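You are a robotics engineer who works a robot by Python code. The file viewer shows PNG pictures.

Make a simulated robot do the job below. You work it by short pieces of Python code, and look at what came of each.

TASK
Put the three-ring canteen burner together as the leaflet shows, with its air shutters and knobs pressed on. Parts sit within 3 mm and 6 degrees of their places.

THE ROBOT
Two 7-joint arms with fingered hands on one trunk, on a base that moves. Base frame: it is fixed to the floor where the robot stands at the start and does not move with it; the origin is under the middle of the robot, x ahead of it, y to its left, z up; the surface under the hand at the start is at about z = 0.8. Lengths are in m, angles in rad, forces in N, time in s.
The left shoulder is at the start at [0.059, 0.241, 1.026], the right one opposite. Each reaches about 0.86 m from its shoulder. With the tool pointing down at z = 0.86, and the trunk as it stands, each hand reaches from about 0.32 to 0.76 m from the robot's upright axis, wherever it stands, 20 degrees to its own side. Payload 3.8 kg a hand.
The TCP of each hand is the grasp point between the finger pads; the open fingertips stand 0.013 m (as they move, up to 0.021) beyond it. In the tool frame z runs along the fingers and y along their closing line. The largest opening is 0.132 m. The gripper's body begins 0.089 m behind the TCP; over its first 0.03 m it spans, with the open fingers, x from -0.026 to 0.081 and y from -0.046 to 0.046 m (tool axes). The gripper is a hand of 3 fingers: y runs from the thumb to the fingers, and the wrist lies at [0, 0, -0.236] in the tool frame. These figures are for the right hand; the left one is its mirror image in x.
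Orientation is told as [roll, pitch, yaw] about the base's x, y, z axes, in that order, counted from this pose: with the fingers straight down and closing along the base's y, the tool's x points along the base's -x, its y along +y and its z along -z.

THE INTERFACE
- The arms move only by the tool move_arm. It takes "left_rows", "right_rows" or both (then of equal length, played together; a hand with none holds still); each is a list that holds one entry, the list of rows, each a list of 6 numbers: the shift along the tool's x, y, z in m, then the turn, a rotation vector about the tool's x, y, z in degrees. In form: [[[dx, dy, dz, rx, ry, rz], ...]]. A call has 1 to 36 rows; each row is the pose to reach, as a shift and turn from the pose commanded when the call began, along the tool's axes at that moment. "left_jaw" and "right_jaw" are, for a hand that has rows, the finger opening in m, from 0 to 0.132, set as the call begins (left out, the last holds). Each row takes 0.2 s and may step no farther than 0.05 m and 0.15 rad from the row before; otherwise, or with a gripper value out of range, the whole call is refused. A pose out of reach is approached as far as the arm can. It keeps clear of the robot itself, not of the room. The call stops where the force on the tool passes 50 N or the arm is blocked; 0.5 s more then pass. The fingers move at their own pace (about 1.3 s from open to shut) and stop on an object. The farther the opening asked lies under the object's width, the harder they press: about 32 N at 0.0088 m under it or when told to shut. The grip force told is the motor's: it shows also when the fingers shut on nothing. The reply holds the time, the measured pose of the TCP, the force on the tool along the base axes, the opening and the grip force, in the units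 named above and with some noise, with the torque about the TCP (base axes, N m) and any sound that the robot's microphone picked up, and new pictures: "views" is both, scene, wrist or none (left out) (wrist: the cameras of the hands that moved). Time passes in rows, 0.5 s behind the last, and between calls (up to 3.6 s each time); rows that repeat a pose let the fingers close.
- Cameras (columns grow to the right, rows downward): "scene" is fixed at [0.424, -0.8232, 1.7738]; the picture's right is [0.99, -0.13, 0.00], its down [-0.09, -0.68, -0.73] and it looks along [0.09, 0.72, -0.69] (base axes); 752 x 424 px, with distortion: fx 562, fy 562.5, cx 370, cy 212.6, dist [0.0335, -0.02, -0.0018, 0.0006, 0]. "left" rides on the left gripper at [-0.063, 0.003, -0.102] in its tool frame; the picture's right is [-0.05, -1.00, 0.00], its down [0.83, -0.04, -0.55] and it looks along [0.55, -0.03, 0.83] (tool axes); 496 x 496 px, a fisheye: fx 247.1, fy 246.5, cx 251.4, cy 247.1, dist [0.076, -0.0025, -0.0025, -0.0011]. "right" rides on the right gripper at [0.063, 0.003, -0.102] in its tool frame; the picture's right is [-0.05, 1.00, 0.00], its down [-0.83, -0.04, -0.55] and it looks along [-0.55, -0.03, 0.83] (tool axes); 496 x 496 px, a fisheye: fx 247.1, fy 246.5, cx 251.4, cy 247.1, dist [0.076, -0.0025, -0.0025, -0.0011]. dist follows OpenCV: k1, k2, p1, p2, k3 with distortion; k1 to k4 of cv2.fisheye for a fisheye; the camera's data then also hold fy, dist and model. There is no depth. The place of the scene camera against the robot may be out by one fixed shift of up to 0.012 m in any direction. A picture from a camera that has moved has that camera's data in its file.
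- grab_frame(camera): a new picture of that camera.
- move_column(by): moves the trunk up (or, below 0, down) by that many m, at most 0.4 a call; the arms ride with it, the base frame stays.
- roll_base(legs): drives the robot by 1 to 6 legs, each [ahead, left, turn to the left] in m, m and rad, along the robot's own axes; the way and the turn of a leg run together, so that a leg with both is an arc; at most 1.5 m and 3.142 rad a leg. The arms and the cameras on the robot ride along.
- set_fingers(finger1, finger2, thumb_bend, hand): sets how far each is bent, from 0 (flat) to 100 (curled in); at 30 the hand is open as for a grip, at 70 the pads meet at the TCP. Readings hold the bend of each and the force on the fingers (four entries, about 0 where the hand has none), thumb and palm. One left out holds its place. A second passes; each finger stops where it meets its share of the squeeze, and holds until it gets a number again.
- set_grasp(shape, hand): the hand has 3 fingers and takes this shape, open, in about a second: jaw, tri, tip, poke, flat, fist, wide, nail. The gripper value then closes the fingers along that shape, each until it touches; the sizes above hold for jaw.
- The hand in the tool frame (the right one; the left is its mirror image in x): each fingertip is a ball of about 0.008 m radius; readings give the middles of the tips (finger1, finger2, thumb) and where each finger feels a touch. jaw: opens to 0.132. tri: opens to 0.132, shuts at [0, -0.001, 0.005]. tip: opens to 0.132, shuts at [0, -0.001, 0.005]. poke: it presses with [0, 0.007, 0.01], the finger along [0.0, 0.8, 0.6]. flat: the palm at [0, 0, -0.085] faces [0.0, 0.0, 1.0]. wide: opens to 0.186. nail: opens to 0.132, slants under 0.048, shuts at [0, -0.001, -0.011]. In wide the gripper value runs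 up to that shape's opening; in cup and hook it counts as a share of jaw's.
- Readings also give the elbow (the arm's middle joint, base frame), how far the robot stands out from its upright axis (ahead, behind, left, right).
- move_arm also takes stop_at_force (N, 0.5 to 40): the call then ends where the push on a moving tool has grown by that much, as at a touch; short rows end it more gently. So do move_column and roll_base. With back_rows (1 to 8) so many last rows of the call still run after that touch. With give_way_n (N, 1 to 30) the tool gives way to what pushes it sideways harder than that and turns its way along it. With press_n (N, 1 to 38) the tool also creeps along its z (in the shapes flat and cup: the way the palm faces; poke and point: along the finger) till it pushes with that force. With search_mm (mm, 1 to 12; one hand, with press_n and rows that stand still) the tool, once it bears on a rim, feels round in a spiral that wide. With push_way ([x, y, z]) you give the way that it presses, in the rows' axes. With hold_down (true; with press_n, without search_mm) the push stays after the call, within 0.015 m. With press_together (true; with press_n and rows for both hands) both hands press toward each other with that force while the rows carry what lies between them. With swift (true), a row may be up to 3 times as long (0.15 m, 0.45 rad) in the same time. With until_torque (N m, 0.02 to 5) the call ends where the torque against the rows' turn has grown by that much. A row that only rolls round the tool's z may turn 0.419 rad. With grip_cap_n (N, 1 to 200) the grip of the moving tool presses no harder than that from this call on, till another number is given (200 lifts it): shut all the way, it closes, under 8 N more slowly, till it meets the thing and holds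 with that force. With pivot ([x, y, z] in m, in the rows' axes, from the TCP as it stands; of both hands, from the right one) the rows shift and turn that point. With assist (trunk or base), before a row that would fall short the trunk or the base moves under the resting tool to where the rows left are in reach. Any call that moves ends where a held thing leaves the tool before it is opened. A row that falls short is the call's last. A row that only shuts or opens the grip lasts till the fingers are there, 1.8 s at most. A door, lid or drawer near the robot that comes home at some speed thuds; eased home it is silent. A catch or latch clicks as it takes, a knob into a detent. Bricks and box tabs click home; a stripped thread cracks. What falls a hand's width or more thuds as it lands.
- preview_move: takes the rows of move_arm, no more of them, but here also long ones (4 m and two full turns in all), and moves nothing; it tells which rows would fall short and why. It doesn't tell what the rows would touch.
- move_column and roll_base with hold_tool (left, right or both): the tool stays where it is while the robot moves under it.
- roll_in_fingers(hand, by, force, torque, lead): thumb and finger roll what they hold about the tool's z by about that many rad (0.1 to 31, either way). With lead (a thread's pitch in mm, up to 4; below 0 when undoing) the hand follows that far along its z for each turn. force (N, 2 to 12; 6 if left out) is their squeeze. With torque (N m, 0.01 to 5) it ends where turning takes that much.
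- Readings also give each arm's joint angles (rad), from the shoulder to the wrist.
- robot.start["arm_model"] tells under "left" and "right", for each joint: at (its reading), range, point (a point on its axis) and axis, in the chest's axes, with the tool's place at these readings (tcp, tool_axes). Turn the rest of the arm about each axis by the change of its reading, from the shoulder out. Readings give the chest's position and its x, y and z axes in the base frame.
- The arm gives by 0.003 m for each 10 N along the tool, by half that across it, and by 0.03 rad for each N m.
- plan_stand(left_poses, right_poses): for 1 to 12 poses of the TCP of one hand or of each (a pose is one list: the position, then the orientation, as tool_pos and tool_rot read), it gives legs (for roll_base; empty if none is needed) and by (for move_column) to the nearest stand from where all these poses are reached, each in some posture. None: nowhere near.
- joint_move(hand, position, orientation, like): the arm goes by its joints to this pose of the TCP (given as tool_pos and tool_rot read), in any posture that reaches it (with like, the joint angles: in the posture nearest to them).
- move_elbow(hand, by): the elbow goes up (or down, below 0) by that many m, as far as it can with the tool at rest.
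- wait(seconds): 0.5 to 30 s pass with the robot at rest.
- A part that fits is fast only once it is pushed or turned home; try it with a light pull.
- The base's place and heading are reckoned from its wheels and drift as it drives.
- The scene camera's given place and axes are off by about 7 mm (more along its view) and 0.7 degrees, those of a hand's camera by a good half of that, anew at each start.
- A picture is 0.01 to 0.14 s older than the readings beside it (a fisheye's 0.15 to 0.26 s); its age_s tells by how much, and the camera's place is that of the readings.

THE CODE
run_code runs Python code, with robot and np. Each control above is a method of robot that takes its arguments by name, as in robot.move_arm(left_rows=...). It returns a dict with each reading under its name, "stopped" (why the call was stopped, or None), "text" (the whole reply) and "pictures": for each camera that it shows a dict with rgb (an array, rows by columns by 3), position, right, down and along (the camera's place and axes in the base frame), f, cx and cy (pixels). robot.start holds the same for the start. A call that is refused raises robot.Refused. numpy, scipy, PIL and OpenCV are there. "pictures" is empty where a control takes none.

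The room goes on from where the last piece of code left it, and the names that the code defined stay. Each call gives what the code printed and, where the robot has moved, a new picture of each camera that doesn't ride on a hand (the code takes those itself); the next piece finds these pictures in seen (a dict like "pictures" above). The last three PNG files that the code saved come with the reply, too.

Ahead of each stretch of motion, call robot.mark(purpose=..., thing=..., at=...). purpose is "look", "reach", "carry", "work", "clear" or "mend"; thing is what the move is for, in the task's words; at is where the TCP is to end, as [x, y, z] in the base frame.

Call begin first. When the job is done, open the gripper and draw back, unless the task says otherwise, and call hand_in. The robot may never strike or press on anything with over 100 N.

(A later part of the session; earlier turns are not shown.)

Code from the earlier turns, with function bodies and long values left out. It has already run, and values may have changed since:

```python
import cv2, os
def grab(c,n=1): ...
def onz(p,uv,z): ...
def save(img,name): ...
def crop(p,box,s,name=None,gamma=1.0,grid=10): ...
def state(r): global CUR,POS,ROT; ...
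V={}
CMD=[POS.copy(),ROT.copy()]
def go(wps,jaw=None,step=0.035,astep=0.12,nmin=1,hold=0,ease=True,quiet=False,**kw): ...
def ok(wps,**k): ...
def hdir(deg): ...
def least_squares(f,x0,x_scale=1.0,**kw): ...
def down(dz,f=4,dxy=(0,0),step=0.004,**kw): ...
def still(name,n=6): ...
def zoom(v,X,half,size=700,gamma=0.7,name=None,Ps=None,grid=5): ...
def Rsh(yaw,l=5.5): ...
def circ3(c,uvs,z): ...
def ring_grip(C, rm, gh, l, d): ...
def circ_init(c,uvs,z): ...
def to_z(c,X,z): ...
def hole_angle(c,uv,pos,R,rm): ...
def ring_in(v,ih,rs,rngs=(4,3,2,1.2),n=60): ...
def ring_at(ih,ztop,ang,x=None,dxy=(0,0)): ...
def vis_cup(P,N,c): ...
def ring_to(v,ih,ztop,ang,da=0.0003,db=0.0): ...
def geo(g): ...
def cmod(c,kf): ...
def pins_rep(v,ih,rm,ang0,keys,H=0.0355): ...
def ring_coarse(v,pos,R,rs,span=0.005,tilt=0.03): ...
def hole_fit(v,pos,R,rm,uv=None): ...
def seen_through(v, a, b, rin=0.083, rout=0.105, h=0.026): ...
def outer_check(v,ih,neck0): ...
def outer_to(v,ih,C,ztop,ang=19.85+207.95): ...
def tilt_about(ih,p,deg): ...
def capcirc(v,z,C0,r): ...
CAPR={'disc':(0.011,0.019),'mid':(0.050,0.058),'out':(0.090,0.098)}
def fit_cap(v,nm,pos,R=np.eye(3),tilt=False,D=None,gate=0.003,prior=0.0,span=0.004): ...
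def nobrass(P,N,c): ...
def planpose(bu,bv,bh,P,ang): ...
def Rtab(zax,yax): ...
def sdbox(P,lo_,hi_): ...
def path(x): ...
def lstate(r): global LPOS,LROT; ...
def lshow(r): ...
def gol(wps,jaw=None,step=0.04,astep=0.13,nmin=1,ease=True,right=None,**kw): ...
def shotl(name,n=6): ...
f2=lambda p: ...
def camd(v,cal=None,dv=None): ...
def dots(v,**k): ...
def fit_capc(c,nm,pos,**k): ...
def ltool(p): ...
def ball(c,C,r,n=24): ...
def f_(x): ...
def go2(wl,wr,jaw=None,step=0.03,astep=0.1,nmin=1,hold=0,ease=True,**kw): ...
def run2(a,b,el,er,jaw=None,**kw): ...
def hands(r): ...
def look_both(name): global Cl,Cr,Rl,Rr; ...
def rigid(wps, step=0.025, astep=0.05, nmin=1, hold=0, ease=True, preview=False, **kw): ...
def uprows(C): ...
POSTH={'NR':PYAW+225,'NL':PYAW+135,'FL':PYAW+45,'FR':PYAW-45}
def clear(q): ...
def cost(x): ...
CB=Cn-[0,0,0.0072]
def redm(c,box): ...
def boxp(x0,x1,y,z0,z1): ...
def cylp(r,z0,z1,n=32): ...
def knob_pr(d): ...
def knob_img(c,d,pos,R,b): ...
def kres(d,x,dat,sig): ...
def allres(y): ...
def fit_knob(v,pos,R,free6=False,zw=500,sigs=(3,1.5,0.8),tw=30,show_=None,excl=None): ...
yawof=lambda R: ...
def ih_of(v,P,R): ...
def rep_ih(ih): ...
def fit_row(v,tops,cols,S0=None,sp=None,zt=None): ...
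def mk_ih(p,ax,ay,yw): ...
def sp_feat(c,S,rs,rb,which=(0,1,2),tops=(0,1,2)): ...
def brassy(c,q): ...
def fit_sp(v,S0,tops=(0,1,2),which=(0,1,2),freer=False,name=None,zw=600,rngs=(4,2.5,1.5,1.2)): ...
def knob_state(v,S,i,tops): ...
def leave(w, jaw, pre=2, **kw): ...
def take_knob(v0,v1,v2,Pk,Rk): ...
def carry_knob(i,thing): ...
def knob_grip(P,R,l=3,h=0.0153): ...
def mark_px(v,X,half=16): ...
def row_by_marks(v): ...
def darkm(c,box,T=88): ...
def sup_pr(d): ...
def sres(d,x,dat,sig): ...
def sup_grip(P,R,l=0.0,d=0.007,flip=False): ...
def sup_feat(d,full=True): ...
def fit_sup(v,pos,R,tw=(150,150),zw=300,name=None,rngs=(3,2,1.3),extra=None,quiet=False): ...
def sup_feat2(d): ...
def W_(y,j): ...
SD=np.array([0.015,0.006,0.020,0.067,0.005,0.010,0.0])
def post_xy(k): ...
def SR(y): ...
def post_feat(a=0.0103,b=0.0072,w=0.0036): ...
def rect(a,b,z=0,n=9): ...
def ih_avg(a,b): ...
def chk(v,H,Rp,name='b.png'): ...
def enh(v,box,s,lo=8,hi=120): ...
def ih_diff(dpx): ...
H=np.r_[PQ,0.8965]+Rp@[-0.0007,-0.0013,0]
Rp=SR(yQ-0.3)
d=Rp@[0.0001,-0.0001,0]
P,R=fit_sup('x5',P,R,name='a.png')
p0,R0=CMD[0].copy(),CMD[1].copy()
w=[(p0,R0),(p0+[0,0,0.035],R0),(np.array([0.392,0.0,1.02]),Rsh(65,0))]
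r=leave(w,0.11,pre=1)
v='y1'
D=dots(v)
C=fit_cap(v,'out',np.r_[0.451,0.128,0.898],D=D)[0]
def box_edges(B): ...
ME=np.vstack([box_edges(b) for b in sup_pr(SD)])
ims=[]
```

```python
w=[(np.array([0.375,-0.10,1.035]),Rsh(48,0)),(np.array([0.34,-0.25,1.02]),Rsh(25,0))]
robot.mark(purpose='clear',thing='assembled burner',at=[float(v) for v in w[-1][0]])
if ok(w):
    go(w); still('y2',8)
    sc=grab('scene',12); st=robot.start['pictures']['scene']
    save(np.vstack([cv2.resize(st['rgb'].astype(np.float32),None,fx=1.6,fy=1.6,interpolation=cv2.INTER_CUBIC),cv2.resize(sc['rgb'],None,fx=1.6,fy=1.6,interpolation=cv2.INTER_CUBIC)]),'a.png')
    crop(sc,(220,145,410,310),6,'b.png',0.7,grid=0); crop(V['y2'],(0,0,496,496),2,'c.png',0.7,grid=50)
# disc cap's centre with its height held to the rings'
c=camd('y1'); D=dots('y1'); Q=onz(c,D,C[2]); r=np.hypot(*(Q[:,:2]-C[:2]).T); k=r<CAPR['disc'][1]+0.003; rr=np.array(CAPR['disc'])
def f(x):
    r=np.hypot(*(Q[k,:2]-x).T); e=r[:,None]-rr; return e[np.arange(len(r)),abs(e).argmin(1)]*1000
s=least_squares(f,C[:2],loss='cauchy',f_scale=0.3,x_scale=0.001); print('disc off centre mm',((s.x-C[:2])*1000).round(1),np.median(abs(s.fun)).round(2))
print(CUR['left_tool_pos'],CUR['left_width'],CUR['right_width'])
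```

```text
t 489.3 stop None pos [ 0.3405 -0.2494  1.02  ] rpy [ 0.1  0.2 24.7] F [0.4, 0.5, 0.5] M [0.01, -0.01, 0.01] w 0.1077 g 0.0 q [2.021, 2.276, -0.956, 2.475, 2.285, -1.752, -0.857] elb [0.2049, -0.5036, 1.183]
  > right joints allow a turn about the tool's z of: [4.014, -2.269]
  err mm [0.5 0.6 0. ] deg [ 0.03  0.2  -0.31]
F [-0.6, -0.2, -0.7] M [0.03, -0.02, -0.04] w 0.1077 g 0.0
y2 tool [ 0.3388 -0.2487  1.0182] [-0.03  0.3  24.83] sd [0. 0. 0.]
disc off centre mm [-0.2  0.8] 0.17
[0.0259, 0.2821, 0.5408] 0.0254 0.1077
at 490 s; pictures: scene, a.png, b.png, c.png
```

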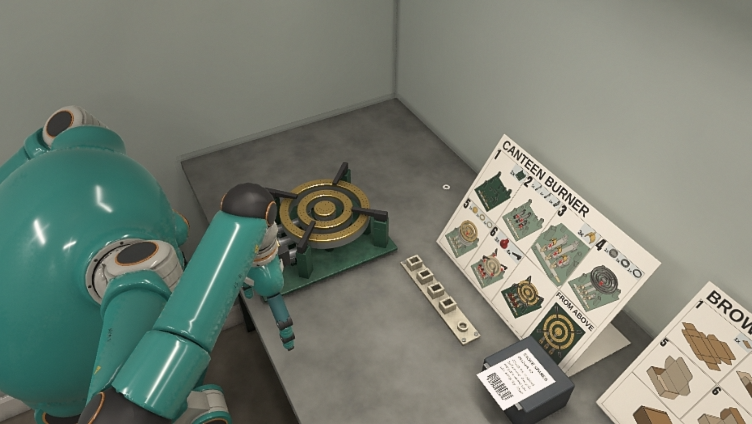

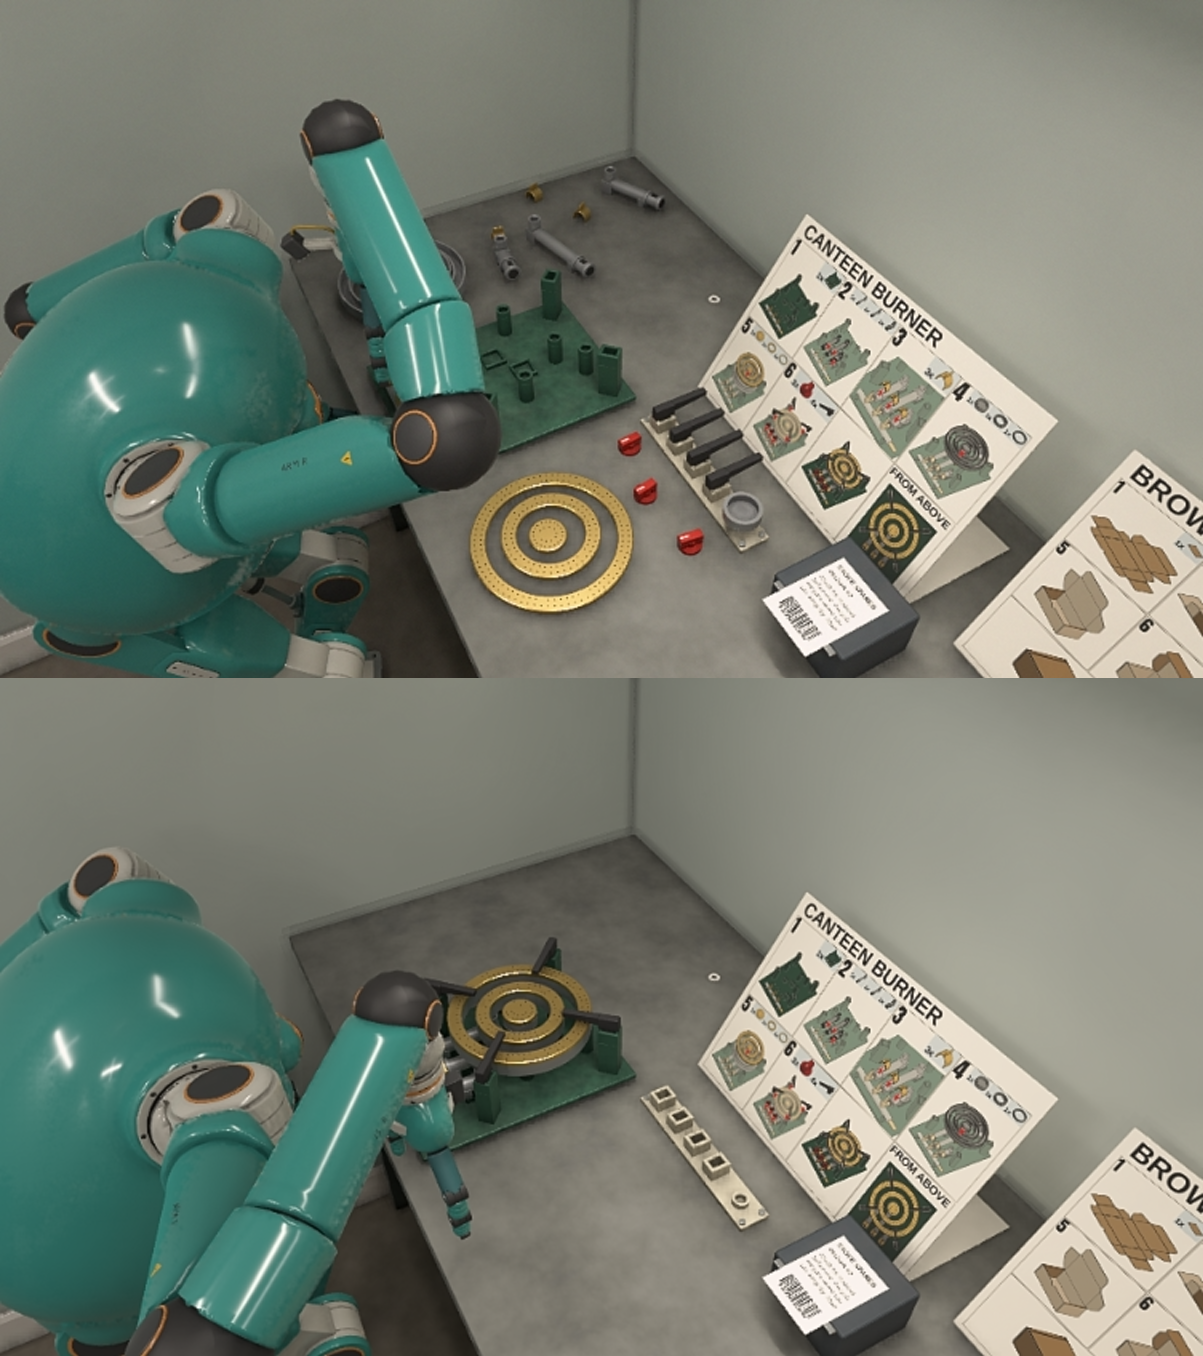

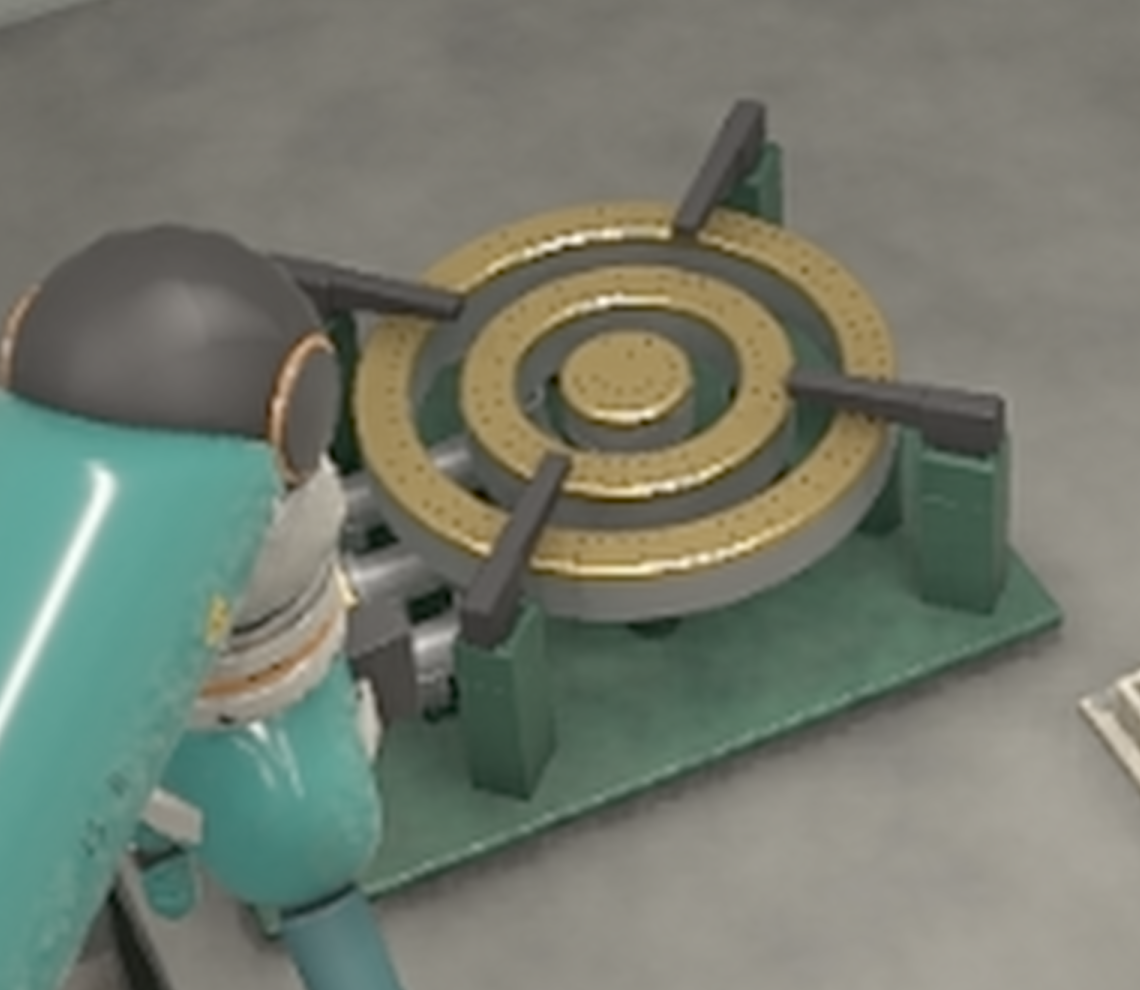

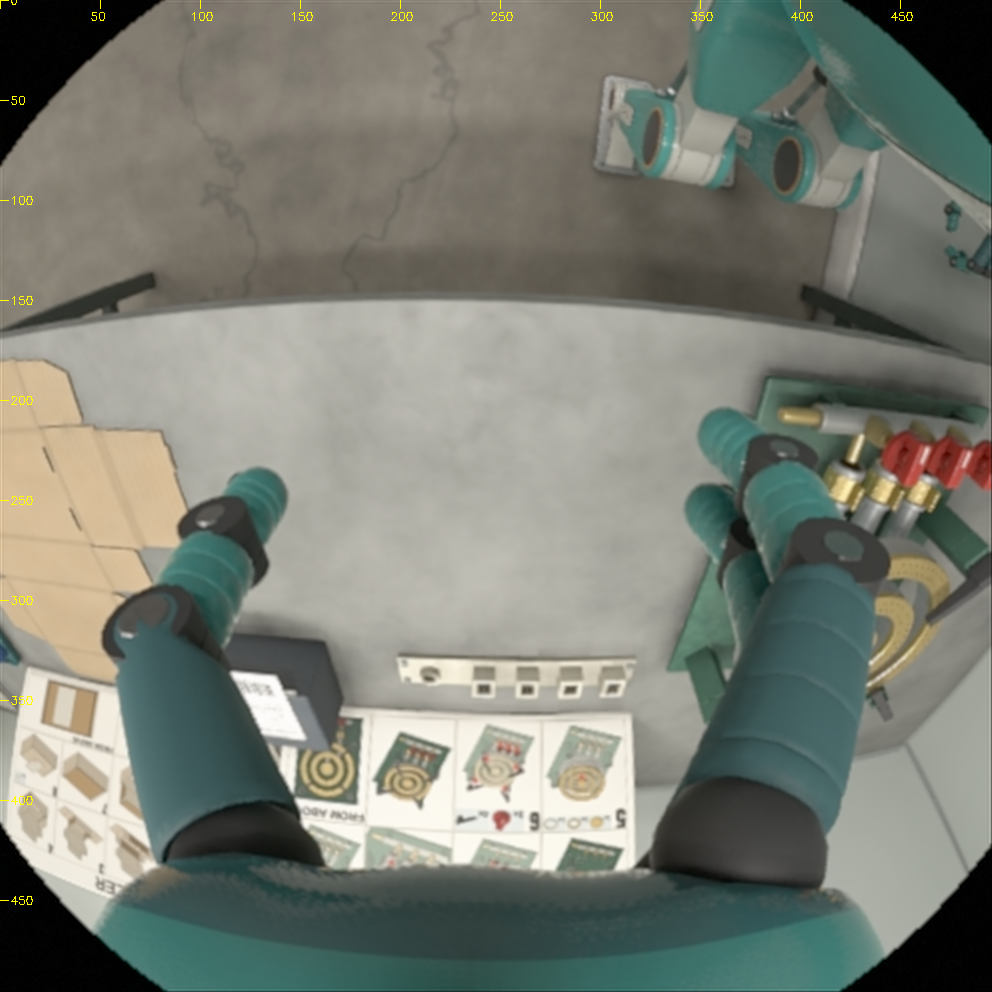

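Request:
hand_in()

```text
Handed in.
```

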